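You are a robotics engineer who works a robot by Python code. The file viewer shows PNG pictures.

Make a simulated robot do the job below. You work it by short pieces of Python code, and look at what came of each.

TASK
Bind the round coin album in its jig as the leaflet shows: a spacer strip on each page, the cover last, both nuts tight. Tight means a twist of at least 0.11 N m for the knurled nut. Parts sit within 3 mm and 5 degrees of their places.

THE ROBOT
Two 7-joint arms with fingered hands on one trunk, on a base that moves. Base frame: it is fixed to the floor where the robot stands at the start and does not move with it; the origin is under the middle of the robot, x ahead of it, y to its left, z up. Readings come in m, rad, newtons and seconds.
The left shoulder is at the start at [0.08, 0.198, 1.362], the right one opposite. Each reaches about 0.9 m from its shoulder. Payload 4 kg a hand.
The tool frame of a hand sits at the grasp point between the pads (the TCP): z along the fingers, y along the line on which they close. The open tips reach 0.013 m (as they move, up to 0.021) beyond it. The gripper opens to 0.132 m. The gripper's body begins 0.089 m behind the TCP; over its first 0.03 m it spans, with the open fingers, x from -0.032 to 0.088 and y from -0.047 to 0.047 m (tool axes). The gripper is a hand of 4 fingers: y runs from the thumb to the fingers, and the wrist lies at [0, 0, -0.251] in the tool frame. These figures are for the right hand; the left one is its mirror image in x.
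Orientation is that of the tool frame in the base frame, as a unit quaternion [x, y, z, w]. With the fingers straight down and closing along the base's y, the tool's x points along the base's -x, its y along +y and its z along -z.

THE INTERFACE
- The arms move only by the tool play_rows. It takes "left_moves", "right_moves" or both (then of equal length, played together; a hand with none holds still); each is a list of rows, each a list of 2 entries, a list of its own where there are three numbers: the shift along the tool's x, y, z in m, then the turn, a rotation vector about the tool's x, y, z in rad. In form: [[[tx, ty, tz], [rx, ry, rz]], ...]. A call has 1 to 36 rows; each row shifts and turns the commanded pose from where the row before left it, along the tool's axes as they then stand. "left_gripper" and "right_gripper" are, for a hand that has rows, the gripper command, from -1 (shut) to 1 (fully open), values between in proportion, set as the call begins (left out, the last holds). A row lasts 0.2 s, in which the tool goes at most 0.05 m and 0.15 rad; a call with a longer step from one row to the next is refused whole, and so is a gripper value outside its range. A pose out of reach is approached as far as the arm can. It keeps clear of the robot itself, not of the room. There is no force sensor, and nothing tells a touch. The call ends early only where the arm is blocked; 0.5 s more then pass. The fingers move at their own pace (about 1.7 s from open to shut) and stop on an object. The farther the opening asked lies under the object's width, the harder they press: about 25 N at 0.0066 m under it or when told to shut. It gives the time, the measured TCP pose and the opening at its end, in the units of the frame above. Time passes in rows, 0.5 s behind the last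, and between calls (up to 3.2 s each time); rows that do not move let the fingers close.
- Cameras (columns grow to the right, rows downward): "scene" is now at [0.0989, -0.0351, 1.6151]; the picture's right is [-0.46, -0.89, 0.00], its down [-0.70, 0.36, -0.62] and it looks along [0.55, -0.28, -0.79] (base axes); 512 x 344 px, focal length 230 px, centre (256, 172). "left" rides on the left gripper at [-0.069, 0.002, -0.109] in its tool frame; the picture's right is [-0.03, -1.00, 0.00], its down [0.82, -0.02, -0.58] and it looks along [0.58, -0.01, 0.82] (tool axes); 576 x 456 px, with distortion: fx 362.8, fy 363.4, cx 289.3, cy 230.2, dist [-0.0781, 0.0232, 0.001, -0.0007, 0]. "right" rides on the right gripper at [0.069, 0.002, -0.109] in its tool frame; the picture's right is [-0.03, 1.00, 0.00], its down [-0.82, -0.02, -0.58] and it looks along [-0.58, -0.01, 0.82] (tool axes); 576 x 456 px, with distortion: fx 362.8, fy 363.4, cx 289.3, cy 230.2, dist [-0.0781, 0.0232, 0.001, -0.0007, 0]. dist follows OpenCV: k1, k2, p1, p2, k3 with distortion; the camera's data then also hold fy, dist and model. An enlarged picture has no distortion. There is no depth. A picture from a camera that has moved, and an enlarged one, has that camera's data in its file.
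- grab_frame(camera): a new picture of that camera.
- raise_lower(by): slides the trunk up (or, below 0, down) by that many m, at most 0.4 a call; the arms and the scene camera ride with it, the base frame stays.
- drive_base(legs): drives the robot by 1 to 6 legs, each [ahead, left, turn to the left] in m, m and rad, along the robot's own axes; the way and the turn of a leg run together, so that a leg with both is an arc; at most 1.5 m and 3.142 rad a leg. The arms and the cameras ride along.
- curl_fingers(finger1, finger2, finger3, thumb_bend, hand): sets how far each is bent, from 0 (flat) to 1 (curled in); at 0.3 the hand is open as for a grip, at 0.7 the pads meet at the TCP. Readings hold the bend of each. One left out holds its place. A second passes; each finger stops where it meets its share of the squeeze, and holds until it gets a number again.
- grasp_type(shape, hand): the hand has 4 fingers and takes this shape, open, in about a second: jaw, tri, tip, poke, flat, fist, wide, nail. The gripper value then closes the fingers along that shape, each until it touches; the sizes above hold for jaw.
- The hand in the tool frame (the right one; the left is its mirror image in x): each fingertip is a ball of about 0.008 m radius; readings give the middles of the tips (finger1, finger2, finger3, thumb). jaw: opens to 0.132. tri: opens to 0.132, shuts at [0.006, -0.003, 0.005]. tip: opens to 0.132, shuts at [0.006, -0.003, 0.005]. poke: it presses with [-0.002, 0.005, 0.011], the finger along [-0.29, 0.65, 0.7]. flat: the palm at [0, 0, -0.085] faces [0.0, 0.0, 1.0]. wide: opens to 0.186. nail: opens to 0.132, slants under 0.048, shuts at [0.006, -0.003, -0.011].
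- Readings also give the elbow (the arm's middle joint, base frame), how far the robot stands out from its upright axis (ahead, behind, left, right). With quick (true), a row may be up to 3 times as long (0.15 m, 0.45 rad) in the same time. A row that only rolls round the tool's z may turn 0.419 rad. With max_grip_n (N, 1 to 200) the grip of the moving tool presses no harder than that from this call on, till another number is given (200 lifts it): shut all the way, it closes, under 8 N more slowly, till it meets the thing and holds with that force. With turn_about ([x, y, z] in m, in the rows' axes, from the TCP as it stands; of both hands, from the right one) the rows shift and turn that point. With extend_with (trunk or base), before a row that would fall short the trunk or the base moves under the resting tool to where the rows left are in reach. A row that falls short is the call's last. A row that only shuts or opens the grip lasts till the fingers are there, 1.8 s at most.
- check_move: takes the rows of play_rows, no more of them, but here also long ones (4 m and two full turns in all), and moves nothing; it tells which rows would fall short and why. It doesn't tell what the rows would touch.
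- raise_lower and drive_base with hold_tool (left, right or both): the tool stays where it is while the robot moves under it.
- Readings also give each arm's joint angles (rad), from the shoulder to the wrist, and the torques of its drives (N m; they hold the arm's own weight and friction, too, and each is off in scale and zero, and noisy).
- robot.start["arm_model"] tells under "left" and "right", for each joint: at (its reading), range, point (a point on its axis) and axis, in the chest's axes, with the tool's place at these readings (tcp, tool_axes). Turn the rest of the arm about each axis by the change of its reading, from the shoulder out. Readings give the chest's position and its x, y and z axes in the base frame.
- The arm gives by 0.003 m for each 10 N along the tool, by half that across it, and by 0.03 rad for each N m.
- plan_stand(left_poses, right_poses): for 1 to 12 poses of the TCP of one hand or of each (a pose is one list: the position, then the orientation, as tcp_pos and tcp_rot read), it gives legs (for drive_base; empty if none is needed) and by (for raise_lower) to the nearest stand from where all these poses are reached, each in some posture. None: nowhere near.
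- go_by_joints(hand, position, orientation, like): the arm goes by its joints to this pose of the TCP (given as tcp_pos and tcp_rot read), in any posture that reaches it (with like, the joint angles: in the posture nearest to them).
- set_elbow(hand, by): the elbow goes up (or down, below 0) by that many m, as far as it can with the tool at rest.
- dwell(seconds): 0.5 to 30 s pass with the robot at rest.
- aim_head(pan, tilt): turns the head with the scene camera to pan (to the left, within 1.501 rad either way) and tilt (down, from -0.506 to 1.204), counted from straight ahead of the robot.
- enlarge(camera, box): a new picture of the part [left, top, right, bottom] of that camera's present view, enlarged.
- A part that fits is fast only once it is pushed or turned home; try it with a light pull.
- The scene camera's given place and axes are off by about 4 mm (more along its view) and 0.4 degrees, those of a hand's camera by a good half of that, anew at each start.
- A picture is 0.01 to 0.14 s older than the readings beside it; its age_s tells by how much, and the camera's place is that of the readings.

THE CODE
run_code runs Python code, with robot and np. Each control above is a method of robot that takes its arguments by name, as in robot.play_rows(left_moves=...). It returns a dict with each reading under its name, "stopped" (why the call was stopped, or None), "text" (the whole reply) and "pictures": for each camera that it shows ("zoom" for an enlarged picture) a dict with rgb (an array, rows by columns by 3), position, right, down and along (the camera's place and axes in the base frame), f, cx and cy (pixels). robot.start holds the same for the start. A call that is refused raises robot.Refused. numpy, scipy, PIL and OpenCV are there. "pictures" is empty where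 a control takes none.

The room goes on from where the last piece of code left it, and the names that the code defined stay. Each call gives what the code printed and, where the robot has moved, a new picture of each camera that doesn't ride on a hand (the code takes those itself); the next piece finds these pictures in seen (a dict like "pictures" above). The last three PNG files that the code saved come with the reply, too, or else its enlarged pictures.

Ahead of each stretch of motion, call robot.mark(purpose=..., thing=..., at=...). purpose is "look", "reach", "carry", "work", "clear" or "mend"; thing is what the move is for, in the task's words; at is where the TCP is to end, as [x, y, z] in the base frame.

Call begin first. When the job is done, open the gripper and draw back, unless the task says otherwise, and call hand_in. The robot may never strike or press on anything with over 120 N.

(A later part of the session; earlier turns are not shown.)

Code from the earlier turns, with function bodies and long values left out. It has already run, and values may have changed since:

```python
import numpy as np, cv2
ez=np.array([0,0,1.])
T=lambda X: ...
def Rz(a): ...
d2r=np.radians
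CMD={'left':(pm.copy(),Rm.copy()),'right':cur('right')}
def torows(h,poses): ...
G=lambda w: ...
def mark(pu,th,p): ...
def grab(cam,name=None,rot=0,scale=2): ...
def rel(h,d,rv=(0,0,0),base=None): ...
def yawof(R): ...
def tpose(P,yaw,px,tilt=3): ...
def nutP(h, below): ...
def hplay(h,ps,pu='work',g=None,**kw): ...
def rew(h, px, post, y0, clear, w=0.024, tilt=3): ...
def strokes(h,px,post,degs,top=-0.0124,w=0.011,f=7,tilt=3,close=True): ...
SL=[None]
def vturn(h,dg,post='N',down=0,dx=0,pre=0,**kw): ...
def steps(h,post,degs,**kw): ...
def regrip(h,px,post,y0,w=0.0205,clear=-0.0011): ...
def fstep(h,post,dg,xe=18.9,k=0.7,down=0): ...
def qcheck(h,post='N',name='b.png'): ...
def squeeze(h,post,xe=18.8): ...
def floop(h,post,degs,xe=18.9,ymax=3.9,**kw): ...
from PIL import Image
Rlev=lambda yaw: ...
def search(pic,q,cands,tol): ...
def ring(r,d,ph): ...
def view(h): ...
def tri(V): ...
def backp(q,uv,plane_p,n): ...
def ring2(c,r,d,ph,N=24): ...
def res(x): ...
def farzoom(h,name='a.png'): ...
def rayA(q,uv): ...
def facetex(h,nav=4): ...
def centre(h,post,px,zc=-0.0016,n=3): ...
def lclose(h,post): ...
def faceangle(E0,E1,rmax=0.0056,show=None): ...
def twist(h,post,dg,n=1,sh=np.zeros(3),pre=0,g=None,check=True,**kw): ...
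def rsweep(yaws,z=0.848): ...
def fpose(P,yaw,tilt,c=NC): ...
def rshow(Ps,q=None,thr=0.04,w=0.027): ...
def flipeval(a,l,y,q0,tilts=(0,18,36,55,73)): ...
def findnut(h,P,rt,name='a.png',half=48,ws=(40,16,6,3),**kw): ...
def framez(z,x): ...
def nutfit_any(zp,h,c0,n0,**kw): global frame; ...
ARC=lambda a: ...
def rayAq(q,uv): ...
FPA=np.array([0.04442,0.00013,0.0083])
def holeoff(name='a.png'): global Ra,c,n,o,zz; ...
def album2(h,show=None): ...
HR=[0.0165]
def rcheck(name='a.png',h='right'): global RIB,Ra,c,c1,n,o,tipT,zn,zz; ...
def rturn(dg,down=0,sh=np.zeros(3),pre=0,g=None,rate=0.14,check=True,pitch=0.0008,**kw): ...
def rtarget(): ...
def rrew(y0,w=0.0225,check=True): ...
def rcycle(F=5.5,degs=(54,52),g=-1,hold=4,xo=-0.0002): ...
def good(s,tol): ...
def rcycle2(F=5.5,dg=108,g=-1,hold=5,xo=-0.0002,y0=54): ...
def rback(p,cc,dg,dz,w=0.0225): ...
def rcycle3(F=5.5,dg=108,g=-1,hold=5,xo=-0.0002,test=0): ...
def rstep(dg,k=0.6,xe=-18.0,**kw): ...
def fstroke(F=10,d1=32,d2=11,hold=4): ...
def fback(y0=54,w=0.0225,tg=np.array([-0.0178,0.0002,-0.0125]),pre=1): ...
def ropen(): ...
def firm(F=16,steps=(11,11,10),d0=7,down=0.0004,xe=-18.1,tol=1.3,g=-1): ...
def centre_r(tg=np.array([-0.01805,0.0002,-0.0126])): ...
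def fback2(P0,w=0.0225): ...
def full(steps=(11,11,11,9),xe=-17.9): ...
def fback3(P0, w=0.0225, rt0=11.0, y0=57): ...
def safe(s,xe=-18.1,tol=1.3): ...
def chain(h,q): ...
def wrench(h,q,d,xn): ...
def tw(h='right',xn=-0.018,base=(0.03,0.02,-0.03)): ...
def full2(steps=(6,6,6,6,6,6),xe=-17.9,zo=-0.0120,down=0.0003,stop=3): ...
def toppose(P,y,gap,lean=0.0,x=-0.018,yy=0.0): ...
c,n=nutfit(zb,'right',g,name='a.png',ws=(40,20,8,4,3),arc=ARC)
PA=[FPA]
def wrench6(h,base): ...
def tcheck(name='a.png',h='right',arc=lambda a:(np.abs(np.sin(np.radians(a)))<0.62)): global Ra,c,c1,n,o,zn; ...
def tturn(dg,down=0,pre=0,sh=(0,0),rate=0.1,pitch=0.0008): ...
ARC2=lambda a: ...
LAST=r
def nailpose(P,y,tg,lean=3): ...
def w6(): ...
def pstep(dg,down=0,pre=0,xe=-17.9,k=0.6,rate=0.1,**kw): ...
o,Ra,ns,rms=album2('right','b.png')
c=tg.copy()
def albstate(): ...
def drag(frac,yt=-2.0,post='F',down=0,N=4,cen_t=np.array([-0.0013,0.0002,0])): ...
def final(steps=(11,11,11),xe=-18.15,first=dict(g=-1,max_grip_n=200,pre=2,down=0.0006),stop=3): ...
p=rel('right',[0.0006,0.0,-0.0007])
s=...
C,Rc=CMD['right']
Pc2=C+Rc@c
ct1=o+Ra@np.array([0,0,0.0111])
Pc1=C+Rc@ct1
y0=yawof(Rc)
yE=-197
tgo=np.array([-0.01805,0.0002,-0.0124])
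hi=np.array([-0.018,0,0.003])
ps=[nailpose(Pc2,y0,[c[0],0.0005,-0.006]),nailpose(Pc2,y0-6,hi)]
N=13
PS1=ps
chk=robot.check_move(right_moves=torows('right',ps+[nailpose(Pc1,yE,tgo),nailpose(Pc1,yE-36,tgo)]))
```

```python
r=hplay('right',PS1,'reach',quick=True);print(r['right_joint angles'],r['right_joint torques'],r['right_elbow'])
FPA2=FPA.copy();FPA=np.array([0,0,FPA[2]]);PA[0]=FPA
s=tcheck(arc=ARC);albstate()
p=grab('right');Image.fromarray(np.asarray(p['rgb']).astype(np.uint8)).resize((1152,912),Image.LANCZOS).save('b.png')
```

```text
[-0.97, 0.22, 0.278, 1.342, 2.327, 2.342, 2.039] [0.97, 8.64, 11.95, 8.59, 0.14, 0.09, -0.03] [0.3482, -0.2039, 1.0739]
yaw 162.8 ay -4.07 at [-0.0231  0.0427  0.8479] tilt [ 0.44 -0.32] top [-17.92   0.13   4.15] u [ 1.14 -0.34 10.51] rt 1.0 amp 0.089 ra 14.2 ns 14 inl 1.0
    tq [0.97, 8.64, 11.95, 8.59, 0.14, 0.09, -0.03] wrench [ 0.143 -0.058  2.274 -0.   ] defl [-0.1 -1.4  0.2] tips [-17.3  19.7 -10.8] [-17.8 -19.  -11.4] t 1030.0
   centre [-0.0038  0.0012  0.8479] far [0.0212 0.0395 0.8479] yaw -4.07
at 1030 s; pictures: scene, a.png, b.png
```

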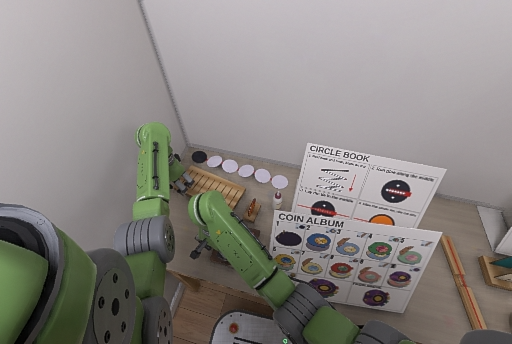

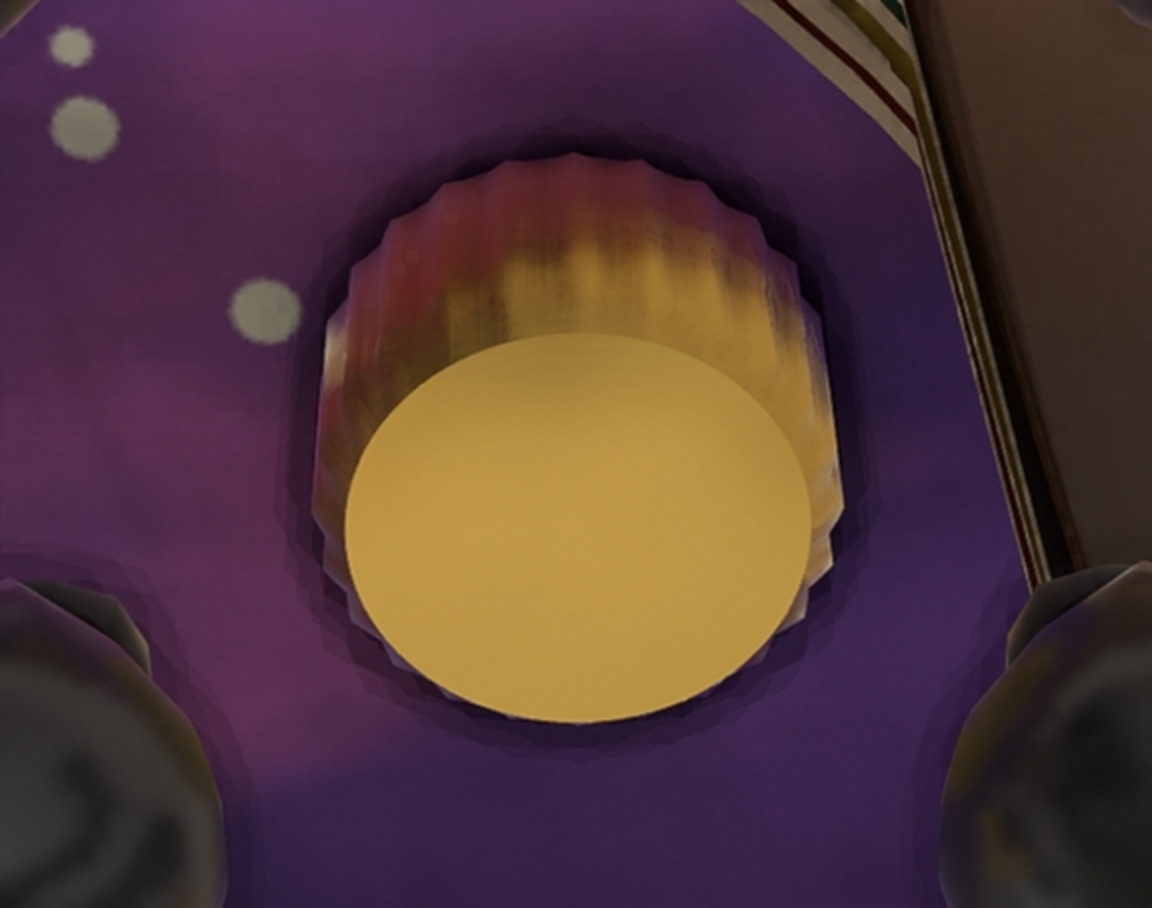

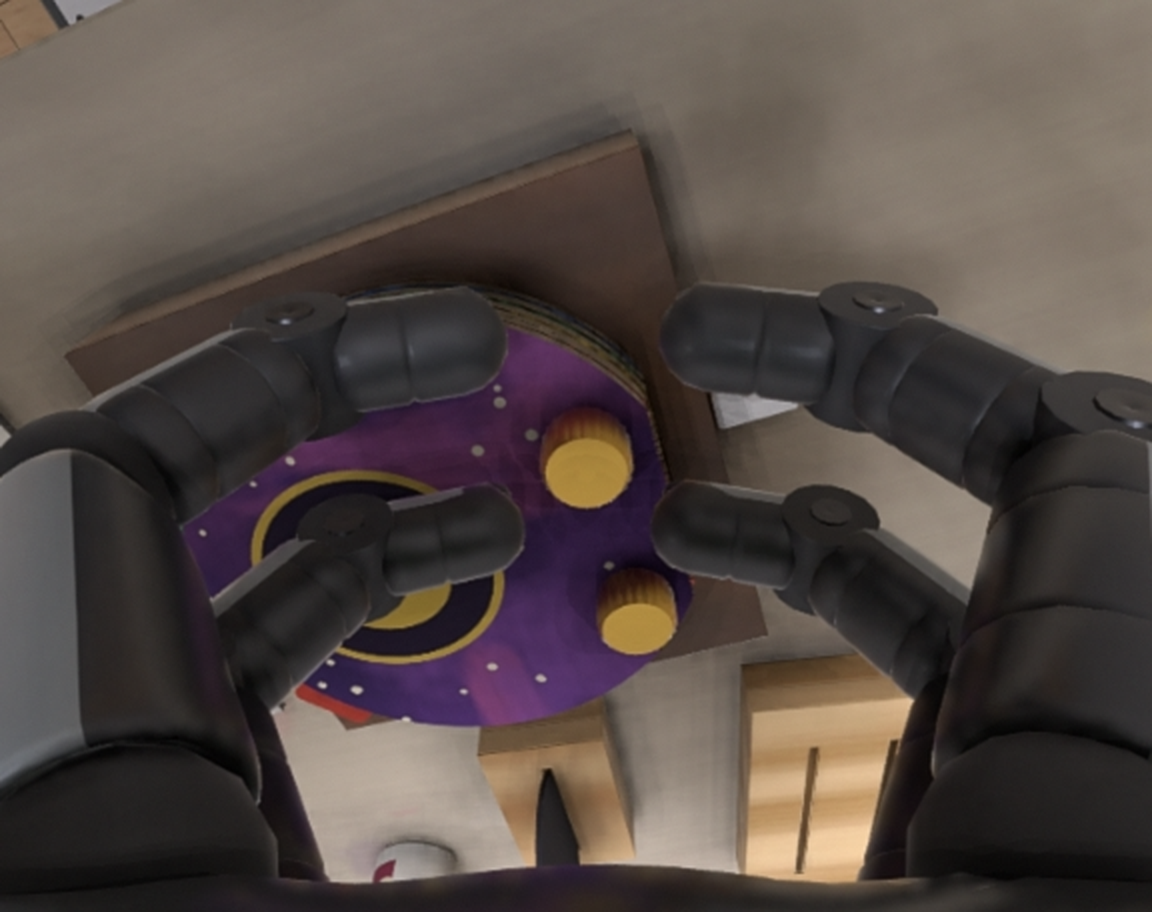

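```python
C,Rc=CMD['right'];Pc1=C+Rc@c;y0=yawof(Rc);tgo=np.array([-0.01815,0.0002,-0.0122]);c0=c.copy()
ps=[nailpose(Pc1,y0+(152-y0)*f,c0+(tgo-c0)*g_) for f,g_ in ((0.4,0.3),(0.8,0.65),(1,0.9),(1,1))]
hplay('right',ps,'reach');FPA=np.array([0.0011,-0.0003,FPA[2]]);HR[0]=0.0108;c=tgo.copy();s=rcheck()
```

```text
yaw 151.9 ay -3.58 at [-0.0207  0.0417  0.8487] tilt [ 0.24 -0.13] top [-17.98   1.09 -12.41] post [-18.5    1.13  -1.65] u [-0.04 -0.13 10.77] rt 4.6 ra 14.1 tq [11.66, 8.27, 0.11, 0.01, -0.01] ns 14 rms 0.31 inl 1.0 ok True
at 1031 s; pictures: scene, a.png
```

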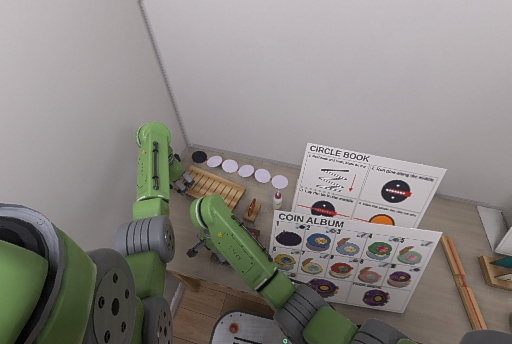

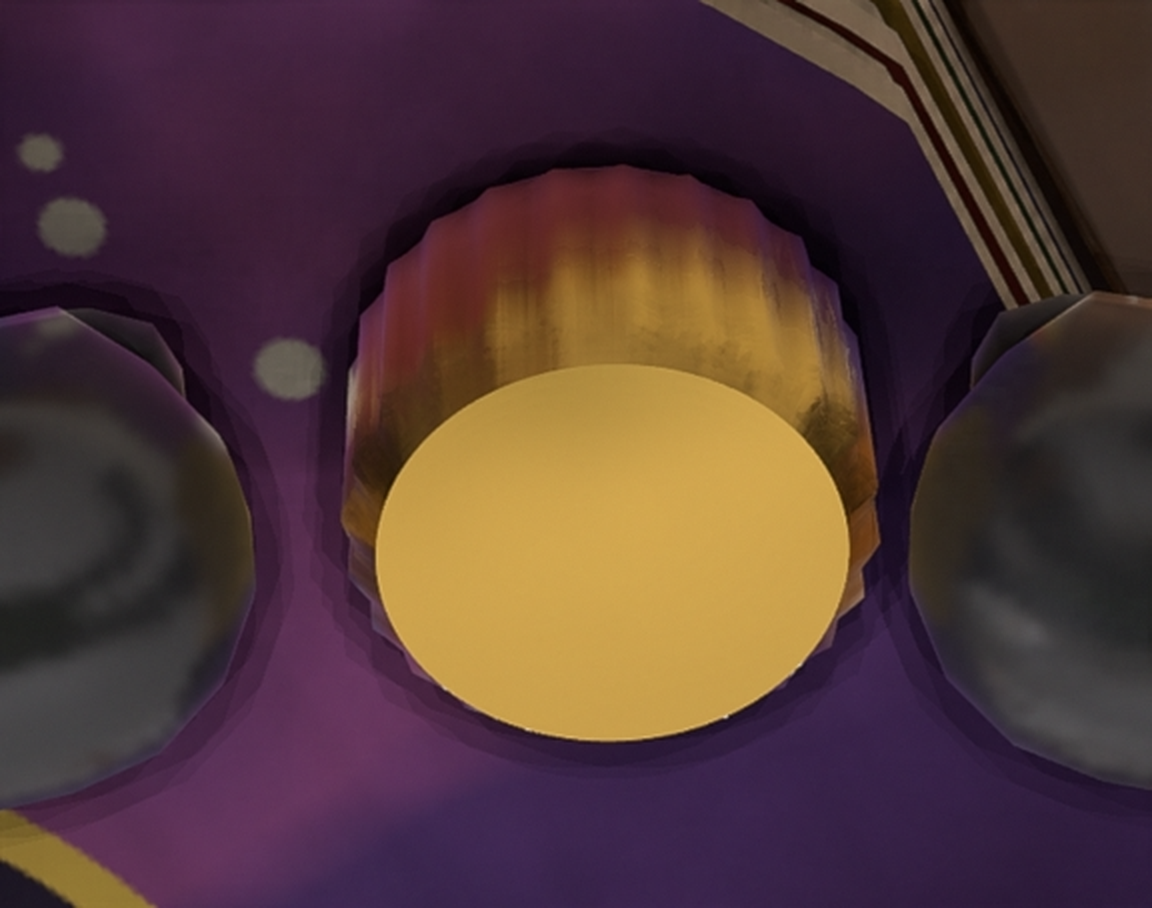

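```python
tw.__defaults__=('right',-0.018,(0.11,0.04,-0.025))
def safe(s,xe=-18.1,tol=1.3):return s['ok'] and abs(s['top'][0]-xe)<tol and abs(s['ay'])<6.8 and abs(s['tilt'][0]-0.2)<1.3 and abs(s['tilt'][1]+0.1)<1.3
p=rel('right',[0.0002,0.0007,0.0002]);hplay('right',[p]*4,'reach',-1,max_grip_n=12);s=rcheck()
if safe(s,-18.2,0.9):s,tot,tq=final((10,10,9),first=dict(g=-1,max_grip_n=200,pre=3,down=0.0004),stop=4)
else:s=ropen()
```

```text
yaw 151.9 ay -3.59 at [-0.0212  0.0421  0.8472] tilt [ 0.17 -0.06] top [-18.17   0.3  -13.82] post [-18.64   0.31  -3.03] u [ 0.02 -0.14 10.8 ] rt 4.7 ra 14.2 tq [12.76, 9.36, 0.09, 0.02, -0.03] ns 11 rms 0.35 inl 0.97 ok True
yaw 141.9 ay -5.24 at [-0.0204  0.0427  0.8469] tilt [ 0.24 -0.13] top [-18.38   0.46 -14.14] post [-19.03   0.6   -3.13] u [-0.18 -0.15 11.02] rt 12.4 ra 0.3 tq [12.15, 9.46, 0.49, 0.42, 0.04] ns 9 rms 0.17 inl 0.92 ok True
   slip (mod 15) 7.3 adv (mod 15) 1.1 of 10 t 1038.2
      wrench [ 1.574 -0.887  0.049] tips [-17.7  13.6 -12.4] [-18.1 -14.2 -12.2] w 0.0041
yaw 131.9 ay -5.51 at [-0.0212  0.0419  0.8484] tilt [0.22 0.04] top [-19.2    0.59 -14.19] post [-19.5    0.84  -3.5 ] u [ 0.   -0.41 10.69] rt 7.0 ra 4.6 tq [11.92, 9.36, 0.59, 0.68, 0.04] ns 9 rms 0.25 inl 0.91 ok True
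   slip (mod 15) 5.4 adv (mod 15) 4.3 of 10 t 1038.7
      wrench [ 1.39  -2.568  0.019] tips [-17.7  13.6 -12.4] [-18.1 -14.2 -12.2] w 0.004
yaw 123.4 ay -5.42 at [-0.0211  0.0424  0.8475] tilt [ 0.28 -0.25] top [-19.37   0.61 -14.08] post [-19.59   0.94  -3.29] u [-0.04 -0.5  10.79] rt 6.6 ra 12.8 tq [11.22, 8.61, 0.02, 0.35, 0.1] ns 12 rms 0.2 inl 0.92 ok True
   slip (mod 15) 0.4 adv (mod 15) 8.2 of 9 t 1039.2
      wrench [-1.096 -1.639  0.096] tips [-17.7  13.6 -12.4] [-18.1 -14.2 -12.2] w 0.004
yaw 122.9 ay -4.66 at [-0.0203  0.0412  0.8475] tilt [ 0.19 -0.05] top [-18.5    1.33 -13.26] post [-18.67   1.64  -2.54] u [-0.08 -0.55 10.71] rt 5.0 ra 12.5 tq [11.65, 9.01, 0.05, 0.11, -0.06] ns 14 rms 0.23 inl 0.96 ok True
total 13.6 [0.049, 0.019, 0.096]
   centre [-0.0014 -0.0004  0.8475] far [0.024  0.0376 0.8475] yaw -4.66
at 1041 s; pictures: scene, a.png
```

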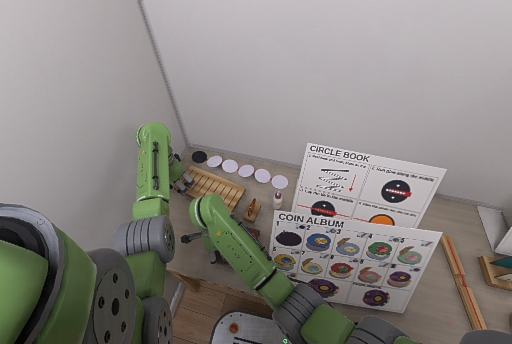

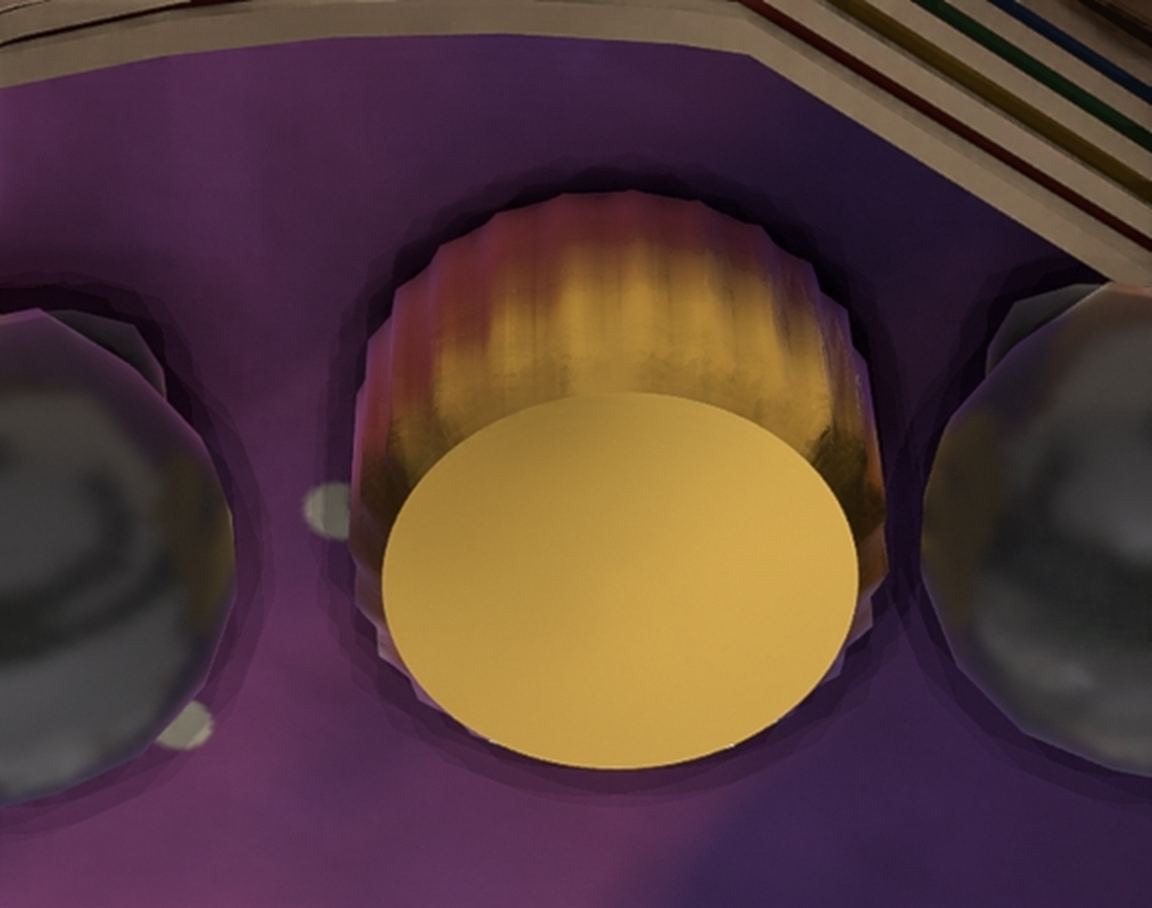

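```python
def swing(y0=154,tg=np.array([-0.0180,0.0003,-0.0122])):
    # from the open pose: swing back round the nut and centre on the way
    C,Rc=CMD['right'];Pc=C+Rc@c;y=yawof(Rc);c0=c.copy();t1=np.where(np.abs(tg-c0)>0.0003,tg,c0);N=max(2,int(np.ceil(d2r(y0-y)/0.25)))
    hplay('right',[nailpose(Pc,y+(y0-y)*k/N,c0+(t1-c0)*min(1,1.5*k/N)+np.array([0,0,0.0004*(k<N)])) for k in range(1,N+1)],'work',quick=True);return rcheck()
def pinch(F=12,xo=-0.01805,zo=-0.0124):
    e=c-np.array([xo,0.0003,zo]);e=np.where(np.abs(e)>0.00035,0.8*e,0)
    if abs(e[0])>0.0011:
        hplay('right',[rel('right',list(e))],'reach');rcheck();e=c-np.array([xo,0.0003,zo]);e=np.where(np.abs(e)>0.00035,0.8*e,0)
    hplay('right',[rel('right',list(e))]*3,'reach',-1,max_grip_n=F);return rcheck()
def cyc(y0=154,steps=(11,11,9),xe=-18.1,down=0.0003):
    swing(y0);s=pinch()
    if safe(s,xe,0.95):return final(steps,xe=xe,first=dict(g=-1,max_grip_n=200,pre=3,down=down),stop=4)
    print('off centre');return ropen(),0,[]
HIST=[]
s,tot,tq=cyc();HIST.append((tot,tq))
```

```text
yaw 153.9 ay -4.71 at [-0.021   0.0408  0.8476] tilt [ 0.28 -0.13] top [-17.47  -0.39 -12.86] post [-17.94  -0.24  -2.13] u [-0.01 -0.21 10.74] rt 6.2 ra 12.6 tq [12.04, 9.0, 0.0, 0.19, -0.02] ns 14 rms 0.28 inl 1.0 ok True
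yaw 153.8 ay -4.44 at [-0.0205  0.0417  0.8477] tilt [ 0.17 -0.19] top [-18.08   0.71 -12.82] post [-18.48   0.83  -2.11] u [ 0.09 -0.2  10.72] rt 5.9 ra 12.7 tq [11.8, 8.8, 0.06, 0.23, -0.06] ns 12 rms 0.26 inl 0.96 ok True
yaw 143.2 ay -4.65 at [-0.0212  0.0415  0.8474] tilt [ 0.13 -0.24] top [-17.99   0.55 -12.83] post [-18.46   0.75  -1.94] u [-0.07 -0.26 10.89] rt 4.3 ra 6.5 tq [12.75, 9.46, 0.51, 0.38, 0.02] ns 10 rms 0.26 inl 0.96 ok True
   slip (mod 15) 1.6 adv (mod 15) 8.8 of 11 t 1044.8
      wrench [ 1.691 -0.581  0.034] tips [-18.1  15.4 -11.5] [-18.1 -13.8 -11.7] w 0.0038
yaw 132.1 ay -5.54 at [-0.0198  0.0422  0.8481] tilt [0.45 0.01] top [-17.99   0.52 -12.95] post [-18.33   0.86  -2.2 ] u [-0.09 -0.5  10.75] rt 11.7 ra 9.1 tq [12.51, 9.6, 0.57, 0.09, 0.0] ns 9 rms 0.29 inl 0.96 ok True
   slip (mod 15) 7.6 adv (mod 15) 2.6 of 11 t 1045.4
      wrench [2.394 1.074 0.044] tips [-18.1  15.4 -11.5] [-18.1 -13.8 -11.7] w 0.0038
yaw 122.9 ay -5.2 at [-0.0205  0.0432  0.8483] tilt [0.17 0.  ] top [-18.83   0.37 -12.93] post [-19.     0.82  -2.19] u [-0.09 -0.64 10.73] rt 2.7 ra 9.6 tq [12.15, 9.19, 0.53, 0.38, 0.09] ns 11 rms 0.18 inl 0.91 ok True
   slip (mod 15) 9.0 adv (mod 15) 0.5 of 9 t 1046.0
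      wrench [ 1.665 -0.869  0.099] tips [-18.2  14.3 -11.7] [-18.1 -13.8 -11.7] w 0.0037
yaw 122.7 ay -4.92 at [-0.0203  0.0432  0.8481] tilt [ 0.2  -0.03] top [-18.57   0.69 -12.46] post [-18.84   1.05  -1.72] u [-0.1  -0.52 10.73] rt 1.7 ra 9.1 tq [11.68, 8.48, 0.02, 0.13, 0.0] ns 13 rms 0.24 inl 0.92 ok True
total 11.9 [0.034, 0.044, 0.099]
   centre [-0.0016  0.0014  0.8481] far [0.0239 0.0394 0.8481] yaw -4.92
at 1047 s; pictures: scene, a.png
```

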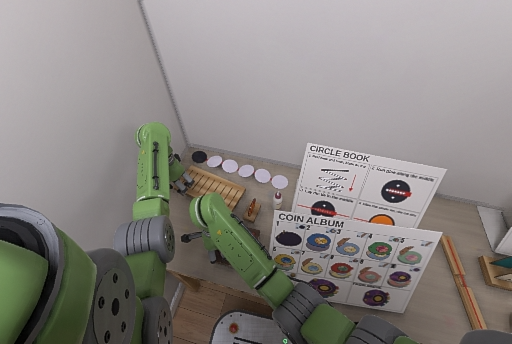

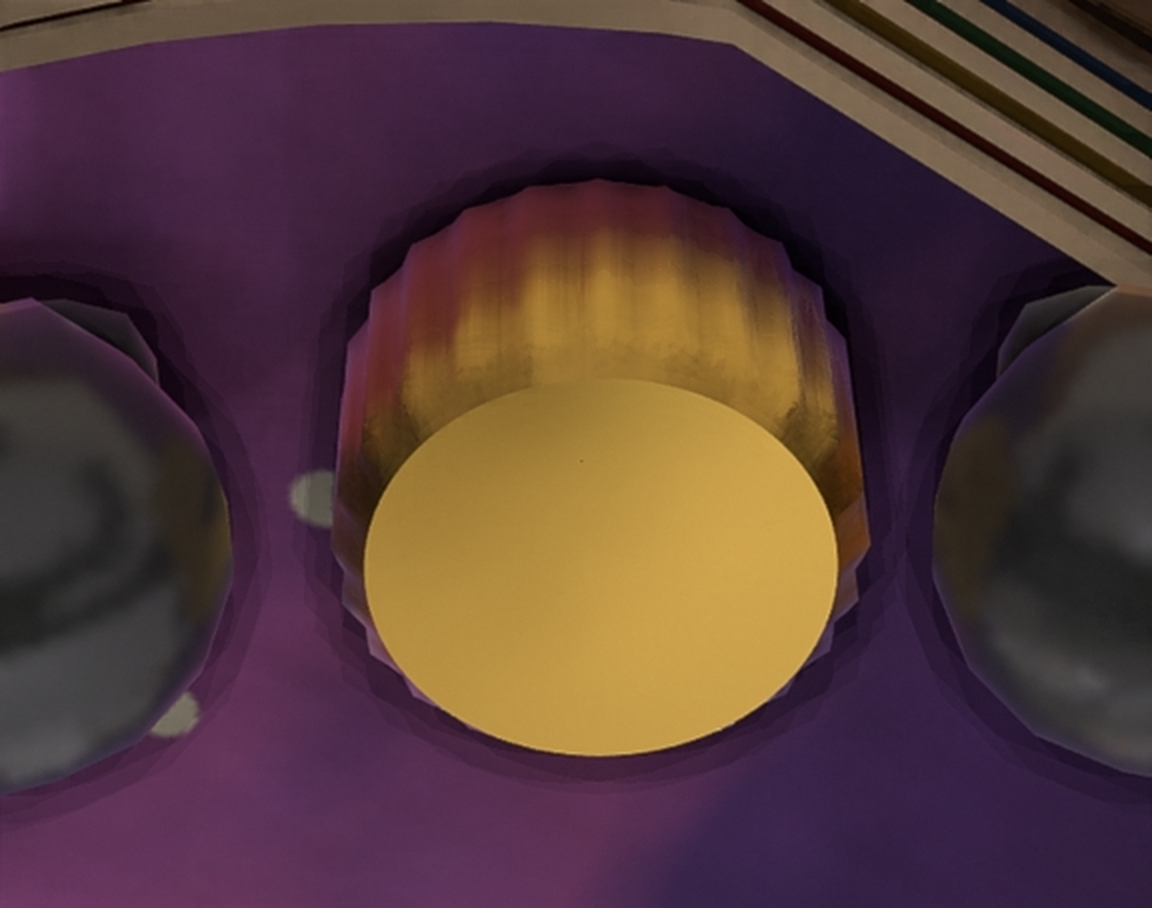

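```python
def pinch(F=12,xo=-0.01805,zo=-0.0124,g=G(0.0075)):
    e=c-np.array([xo,0.0003,zo]);e=np.where(np.abs(e)>0.00035,0.8*e,0)
    if abs(e[0])>0.0011:
        hplay('right',[rel('right',list(e))],'reach');rcheck();e=c-np.array([xo,0.0003,zo]);e=np.where(np.abs(e)>0.00035,0.8*e,0)
    hplay('right',[rel('right',list(e))]*2,'reach',g,max_grip_n=F);s=rcheck();tw();return s
def cyc(y0=154,steps=(11,11,9),xe=-18.1,down=0.0004,pre=2,**kw):
    swing(y0);s=pinch(**kw)
    if safe(s,xe,0.95):return final(steps,xe=xe,first=dict(g=-1,max_grip_n=200,pre=pre,down=down),stop=4)
    print('off centre');return ropen(),0,[]
s,tot,tq=cyc();HIST.append((tot,tq))
```

```text
yaw 153.8 ay -4.0 at [-0.0199  0.0411  0.8464] tilt [ 0.25 -0.16] top [-17.78   0.76 -12.63] post [-18.37   0.91  -1.83] u [-0.09 -0.21 10.82] rt 1.4 ra 8.6 tq [12.01, 8.36, 0.0, 0.2, -0.01] ns 14 rms 0.28 inl 1.0 ok True
yaw 153.6 ay -4.77 at [-0.0204  0.0424  0.8481] tilt [ 0.27 -0.01] top [-17.69   0.1  -11.54] post [-18.21   0.22  -0.72] u [-0.02 -0.21 10.83] rt 1.9 ra 8.6 tq [10.69, 7.41, 0.06, 0.14, -0.05] ns 15 rms 0.28 inl 0.98 ok True
      wrench [-0.152 -1.048 -0.044] tips [-18.   15.2  -9. ] [-18.6 -15.   -8.3] w 0.0087
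yaw 142.9 ay -5.39 at [-0.0217  0.0435  0.8471] tilt [ 0.16 -0.15] top [-17.33  -0.01 -13.71] post [-17.76   0.31  -2.95] u [-0.05 -0.4  10.76] rt 13.4 ra 0.2 tq [12.51, 9.28, 0.15, 0.0, -0.04] ns 11 rms 0.31 inl 0.93 ok True
   slip (mod 15) 3.5 adv (mod 15) 6.6 of 11 t 1051.9
      wrench [ 0.197  0.364 -0.008] tips [-18.1  13.6 -11.2] [-17.6 -14.7 -12.5] w 0.0039
yaw 132.1 ay -5.03 at [-0.0206  0.0443  0.8482] tilt [ 0.2  -0.12] top [-17.63   0.11 -13.39] post [-17.97   0.46  -2.6 ] u [-0.12 -0.46 10.79] rt 11.9 ra 9.8 tq [12.61, 9.34, 0.65, 0.33, 0.07] ns 10 rms 0.21 inl 0.94 ok True
   slip (mod 15) 1.5 adv (mod 15) 9.6 of 11 t 1052.6
      wrench [2.487 0.007 0.095] tips [-18.1  13.6 -11.2] [-18.1 -13.7 -10.4] w 0.0039
yaw 123.2 ay -5.29 at [-0.0216  0.0425  0.8476] tilt [0.13 0.08] top [-17.81   0.1  -13.29] post [-17.91   0.57  -2.6 ] u [-0.09 -0.74 10.67] rt 10.8 ra 2.3 tq [12.45, 9.44, 0.58, 0.29, 0.08] ns 11 rms 0.2 inl 0.94 ok True
   slip (mod 15) 1.1 adv (mod 15) 7.5 of 9 t 1053.2
      wrench [ 2.186 -0.255  0.1  ] tips [-18.1  13.6 -11.2] [-18.1 -13.7 -10.4] w 0.0039
yaw 123.1 ay -5.01 at [-0.0217  0.0422  0.8475] tilt [ 0.17 -0.11] top [-18.55   0.28 -13.05] post [-18.74   0.67  -2.29] u [-0.08 -0.61 10.75] rt 9.8 ra 1.8 tq [11.49, 8.55, 0.0, 0.07, -0.03] ns 13 rms 0.26 inl 0.93 ok True
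total 23.7 [-0.008, 0.095, 0.1]
   centre [-0.003   0.0004  0.8475] far [0.0226 0.0383 0.8475] yaw -5.01
at 1054 s; pictures: scene, a.png
```

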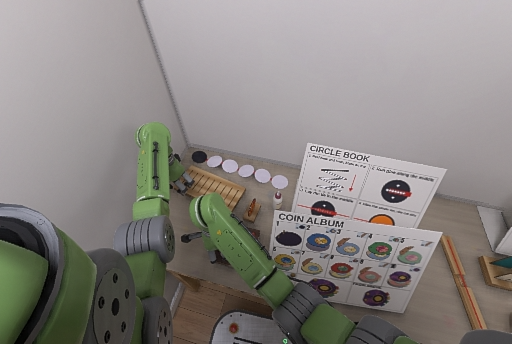

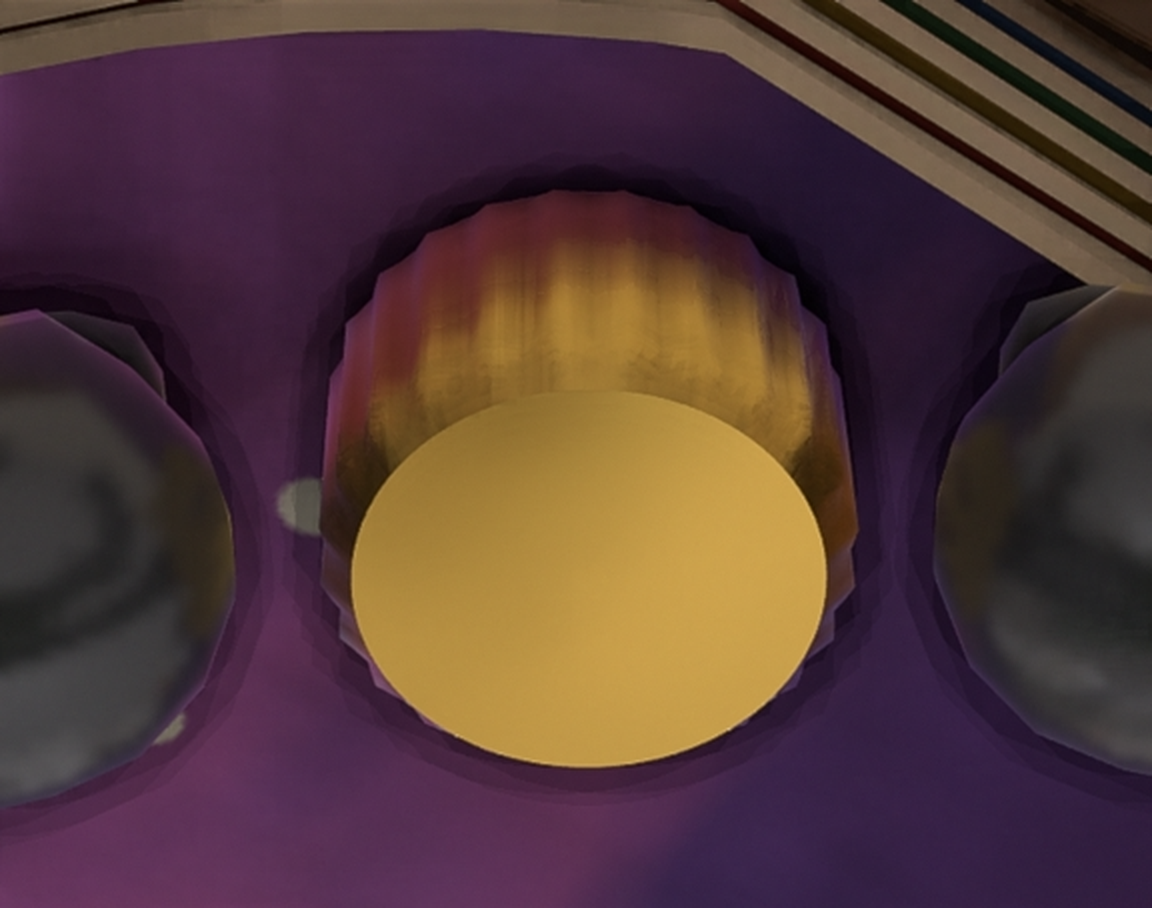

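```python
def seated(s):return s['ns']>=6 and s['inl']>0.6 and abs(s['ay'])<6 and abs(s['tilt'][0]-0.2)<0.7 and abs(s['tilt'][1]+0.1)<0.7 and abs(s['at'][2]-0.8475)<0.0018
for i in range(3):
    s,tot,tq=cyc();HIST.append((round(tot,1),tq))
    if not seated(s) or not tq or max(tq)>0.17 or tot<3:break
print(HIST)
```

```text
yaw 154.2 ay -4.64 at [-0.0215  0.043   0.8495] tilt [ 0.27 -0.17] top [-16.76   0.61 -13.32] post [-17.17   0.85  -2.67] u [ 0.04 -0.33 10.66] rt 10.1 ra 1.3 tq [12.0, 8.52, -0.01, 0.19, -0.07] ns 14 rms 0.33 inl 1.0 ok True
yaw 154.2 ay -4.65 at [-0.022   0.0425  0.8477] tilt [0.35 0.02] top [-18.21   0.23 -11.8 ] post [-18.63   0.41  -1.03] u [ 0.06 -0.3  10.78] rt 10.3 ra 1.5 tq [11.69, 8.52, 0.29, 0.21, -0.04] ns 12 rms 0.27 inl 1.0 ok True
      wrench [ 0.79  -0.379 -0.022] tips [-18.2  14.9 -11.2] [-18.4 -14.9 -11.1] w 0.0135
yaw 143.1 ay -4.73 at [-0.0208  0.043   0.8482] tilt [ 0.29 -0.08] top [-18.05  -0.48 -12.7 ] post [-18.63  -0.27  -1.6 ] u [-0.17 -0.27 11.11] rt 14.7 ra 2.0 tq [13.09, 9.01, 0.62, 0.39, 0.0] ns 10 rms 0.24 inl 0.88 ok True
   slip (mod 15) -4.4 adv (mod 15) 0.5 of 11 t 1062.3
      wrench [ 2.17  -0.321  0.019] tips [-18.1  12.5 -11.2] [-17.3 -14.8 -11.3] w 0.0076
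yaw 132.1 ay -5.24 at [-0.0208  0.0421  0.8477] tilt [ 0.3  -0.03] top [-18.12  -0.35 -12.48] post [-18.38   0.    -1.75] u [-0.02 -0.55 10.73] rt 4.5 ra 2.2 tq [12.5, 9.29, 0.54, 0.06, 0.08] ns 11 rms 0.2 inl 0.89 ok True
   slip (mod 15) -4.8 adv (mod 15) 0.2 of 11 t 1063.1
      wrench [2.459 1.497 0.132] tips [-18.1  12.5 -11.2] [-17.3 -14.8 -11.3] w 0.0075
yaw 123.1 ay -5.3 at [-0.0211  0.043   0.849 ] tilt [ 0.33 -0.01] top [-18.71  -0.27 -12.12] post [-18.88   0.26  -1.41] u [-0.21 -0.73 10.7 ] rt 0.2 ra 6.9 tq [12.73, 9.44, 0.62, 0.26, 0.11] ns 11 rms 0.17 inl 0.88 ok True
   slip (mod 15) 4.3 adv (mod 15) 4.7 of 9 t 1064.1
      wrench [2.58  0.105 0.137] tips [-18.2  13.9 -10.4] [-17.3 -14.8 -11.3] w 0.0075
yaw 122.9 ay -4.98 at [-0.0201  0.0425  0.848 ] tilt [ 0.03 -0.13] top [-19.46  -0.52 -11.5 ] post [-19.64  -0.1   -0.8 ] u [-0.11 -0.64 10.69] rt 14.1 ra 6.3 tq [11.6, 8.41, 0.05, 0.12, -0.02] ns 13 rms 0.22 inl 0.9 ok True
total 5.4 [0.019, 0.132, 0.137]
   centre [-0.0014  0.0007  0.848 ] far [0.0242 0.0387 0.848 ] yaw -4.98
yaw 154.1 ay -4.74 at [-0.0207  0.0416  0.8482] tilt [ 0.12 -0.13] top [-17.58   1.66 -12.16] post [-18.     1.87  -1.51] u [ 0.03 -0.33 10.66] rt 14.8 ra 6.0 tq [11.47, 8.23, -0.01, 0.21, -0.04] ns 14 rms 0.26 inl 1.0 ok True
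yaw 153.8 ay -4.81 at [-0.0215  0.0421  0.8474] tilt [ 0.33 -0.13] top [-18.31   0.64 -12.76] post [-18.76   0.82  -1.99] u [ 0.04 -0.29 10.78] rt 14.7 ra 6.1 tq [11.76, 8.32, 0.2, 0.1, 0.0] ns 13 rms 0.27 inl 1.0 ok True
      wrench [0.398 0.127 0.027] tips [-18.5  15.4 -11.9] [-17.7 -14.  -10.7] w 0.0126
yaw 143.1 ay -5.08 at [-0.0207  0.0423  0.8477] tilt [ 0.23 -0.23] top [-18.33   0.08 -13.68] post [-18.76   0.3   -2.77] u [-0.05 -0.33 10.91] rt 4.8 ra 6.7 tq [12.15, 8.39, 0.24, 0.52, 0.04] ns 10 rms 0.3 inl 0.96 ok True
   slip (mod 15) 9.9 adv (mod 15) 0.6 of 11 t 1073.2
      wrench [ 0.346 -2.496  0.02 ] tips [-17.9  13.8 -12.7] [-18.  -13.8 -12.7] w 0.0088
yaw 132.1 ay -5.18 at [-0.0212  0.0427  0.8476] tilt [ 0.25 -0.08] top [-19.35   0.52 -13.97] post [-19.4    0.87  -3.33] u [ 0.13 -0.63 10.63] rt 9.5 ra 7.3 tq [11.73, 8.58, -0.09, 0.15, 0.03] ns 9 rms 0.36 inl 0.91 ok True
   slip (mod 15) -4.7 adv (mod 15) 0.6 of 11 t 1074.0
      wrench [-1.165 -1.072  0.036] tips [-17.9  13.8 -12.7] [-18.  -13.8 -12.7] w 0.0087
CHANGE
yaw 132.1 ay -5.07 at [-0.0203  0.0422  0.8478] tilt [ 0.24 -0.06] top [-18.51   0.66 -13.56] post [-18.81   1.03  -2.85] u [-0.09 -0.5  10.71] rt 8.7 ra 6.6 tq [11.59, 8.3, 0.07, 0.13, -0.07] ns 10 rms 0.26 inl 0.97 ok True
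total 1.2 [0.02, 0.036]
   centre [-0.0018  0.0004  0.8478] far [0.0239 0.0383 0.8478] yaw -5.07
[(np.float64(11.9), [0.034, 0.044, 0.099]), (np.float64(23.700000000000003), [-0.008, 0.095, 0.1]), (np.float64(5.4), [0.019, 0.132, 0.137]), (np.float64(1.2), [0.02, 0.036])]
at 1075 s; pictures: scene, a.png
```

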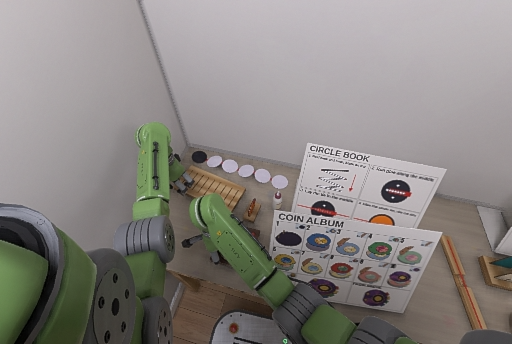

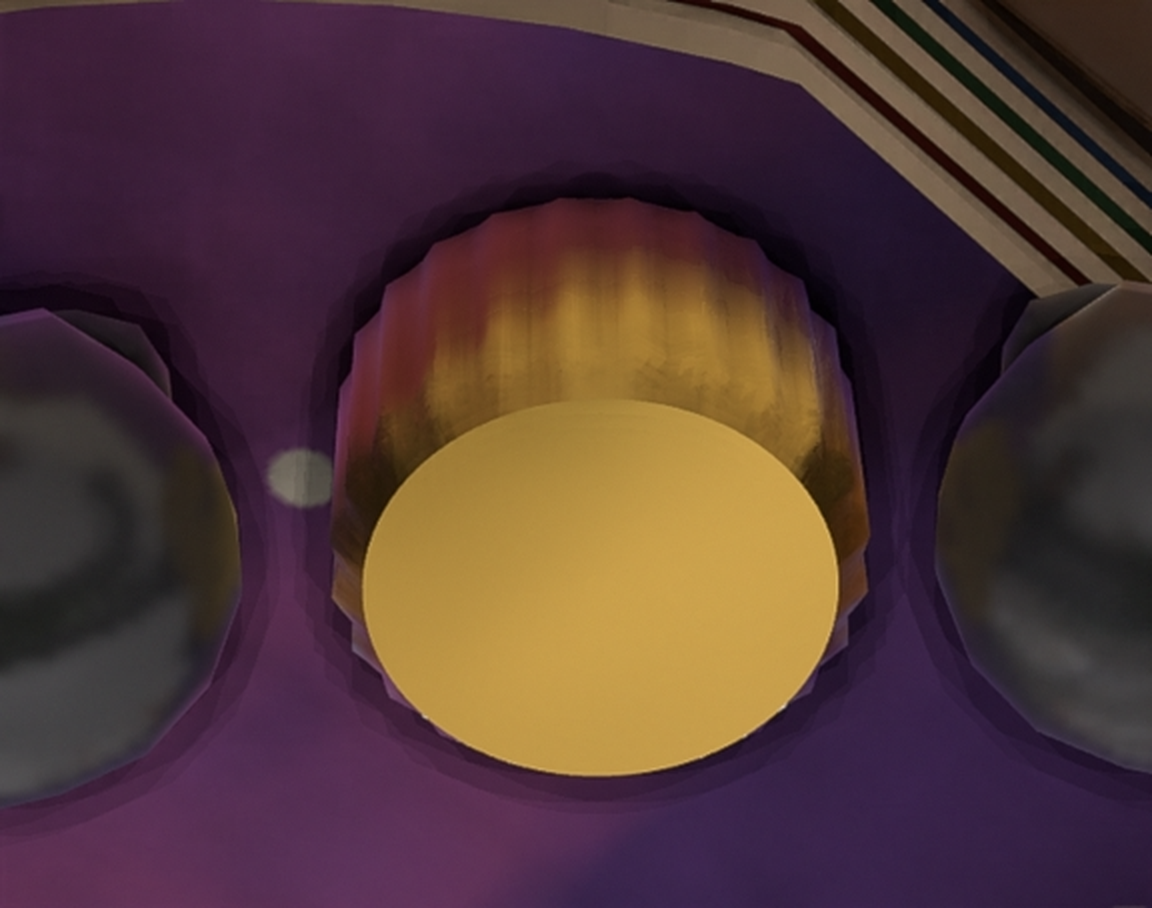

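```python
def flick(dg=25,down=0.0004,pre=2,xe=-18.05):
    global LAST
    s0=SL[0];C,Rc=CMD['right'];dx=np.clip(0.7*(s0['top'][0]-xe),-0.7,0.7)*1e-3 if abs(s0['top'][0]-xe)>0.35 else 0
    sh=np.array([dx,0,0])+Rc.T@(-down*ez);pt=c-0.004*n-np.array([dx,0,0]);rv=Rc.T@(-ez)*d2r(dg);Z=[0.,0.,0.]
    rows=[[list(map(float,sh)),Z]]+[[Z,Z]]*(pre-1)+[[Z,list(map(float,rv))]]
    C1=C+Rc@sh;cc=C1+Rc@pt;R1=Rz(-d2r(dg));end=(cc+R1@(C1-cc),R1@Rc);mark('work','knurled nut',end[0])
    r=robot.play_rows(right_moves=rows,right_gripper=-1.0,max_grip_n=200,quick=True,turn_about=list(map(float,pt)));LAST=r;CMD['right']=end
    if r['stopped']:print('STOPPED',r['stopped'])
    s=rcheck('b.png');t=tw();so=ropen();adv=(so['ra']-RA0[0]+1.5)%15-1.5;print('   adv mod 15',round(adv,1),'rest torque',round(t,3));albstate();return so,round(float(adv),1),round(float(t),3)
RA0=[0]
def fcyc(y0=149,dg=25,**kw):
    s=swing(y0);RA0[0]=s['ra'];s=pinch(g=-1,**kw)
    if safe(s,-18.1,0.85):return flick(dg)
    print('off centre');return ropen(),None,None
def pinch(F=12,xo=-0.01805,zo=-0.0122,g=-1):
    e=c-np.array([xo,0.0003,zo]);e=np.where(np.abs(e)>0.00035,0.8*e,0)
    if abs(e[0])>0.0011:
        hplay('right',[rel('right',list(e))],'reach');rcheck();e=c-np.array([xo,0.0003,zo]);e=np.where(np.abs(e)>0.00035,0.8*e,0)
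    hplay('right',[rel('right',list(e))]*3,'reach',g,max_grip_n=F);s=rcheck();tw();return s
s,adv,t=fcyc();HIST.append((adv,t))
```

```text
yaw 149.2 ay -4.89 at [-0.0203  0.0421  0.8481] tilt [ 0.23 -0.07] top [-18.32   0.81 -12.01] post [-18.75   1.04  -1.26] u [-0.03 -0.32 10.76] rt 10.4 ra 6.4 tq [11.88, 8.34, 0.02, 0.24, -0.05] ns 14 rms 0.34 inl 1.0 ok True
yaw 149.0 ay -4.82 at [-0.0204  0.0418  0.8481] tilt [ 0.19 -0.09] top [-18.48   0.62 -12.51] post [-18.94   0.88  -1.66] u [-0.05 -0.33 10.86] rt 10.1 ra 6.4 tq [12.28, 9.19, 0.05, 0.08, -0.04] ns 11 rms 0.17 inl 0.94 ok True
      wrench [-0.273 -0.607 -0.026] tips [-17.3  15.3 -12.4] [-18.  -13.4 -12.4] w 0.0043
yaw 124.2 ay -5.27 at [-0.0188  0.042   0.8474] tilt [ 0.49 -0.08] top [-19.59   0.   -12.89] post [-19.76   0.41  -2.14] u [-0.09 -0.62 10.75] rt 4.0 ra 9.6 tq [12.81, 9.26, -0.27, -0.29, 0.07] ns 11 rms 0.28 inl 0.9 ok True
      wrench [-0.959  1.583  0.124] tips [-17.9  13.7 -11.9] [-18.  -13.4 -12.4] w 0.0034
yaw 124.0 ay -5.12 at [-0.0191  0.042   0.8474] tilt [0.15 0.09] top [-18.88  -0.44 -12.75] post [-19.14  -0.04  -2.03] u [-0.1  -0.61 10.71] rt 3.0 ra 8.9 tq [11.59, 8.89, 0.09, 0.09, -0.04] ns 12 rms 0.26 inl 0.94 ok True
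   adv mod 15 2.5 rest torque 0.124
   centre [-0.0006  0.0002  0.8474] far [0.0251 0.0381 0.8474] yaw -5.12
at 1081 s; pictures: scene, b.png, a.png
```

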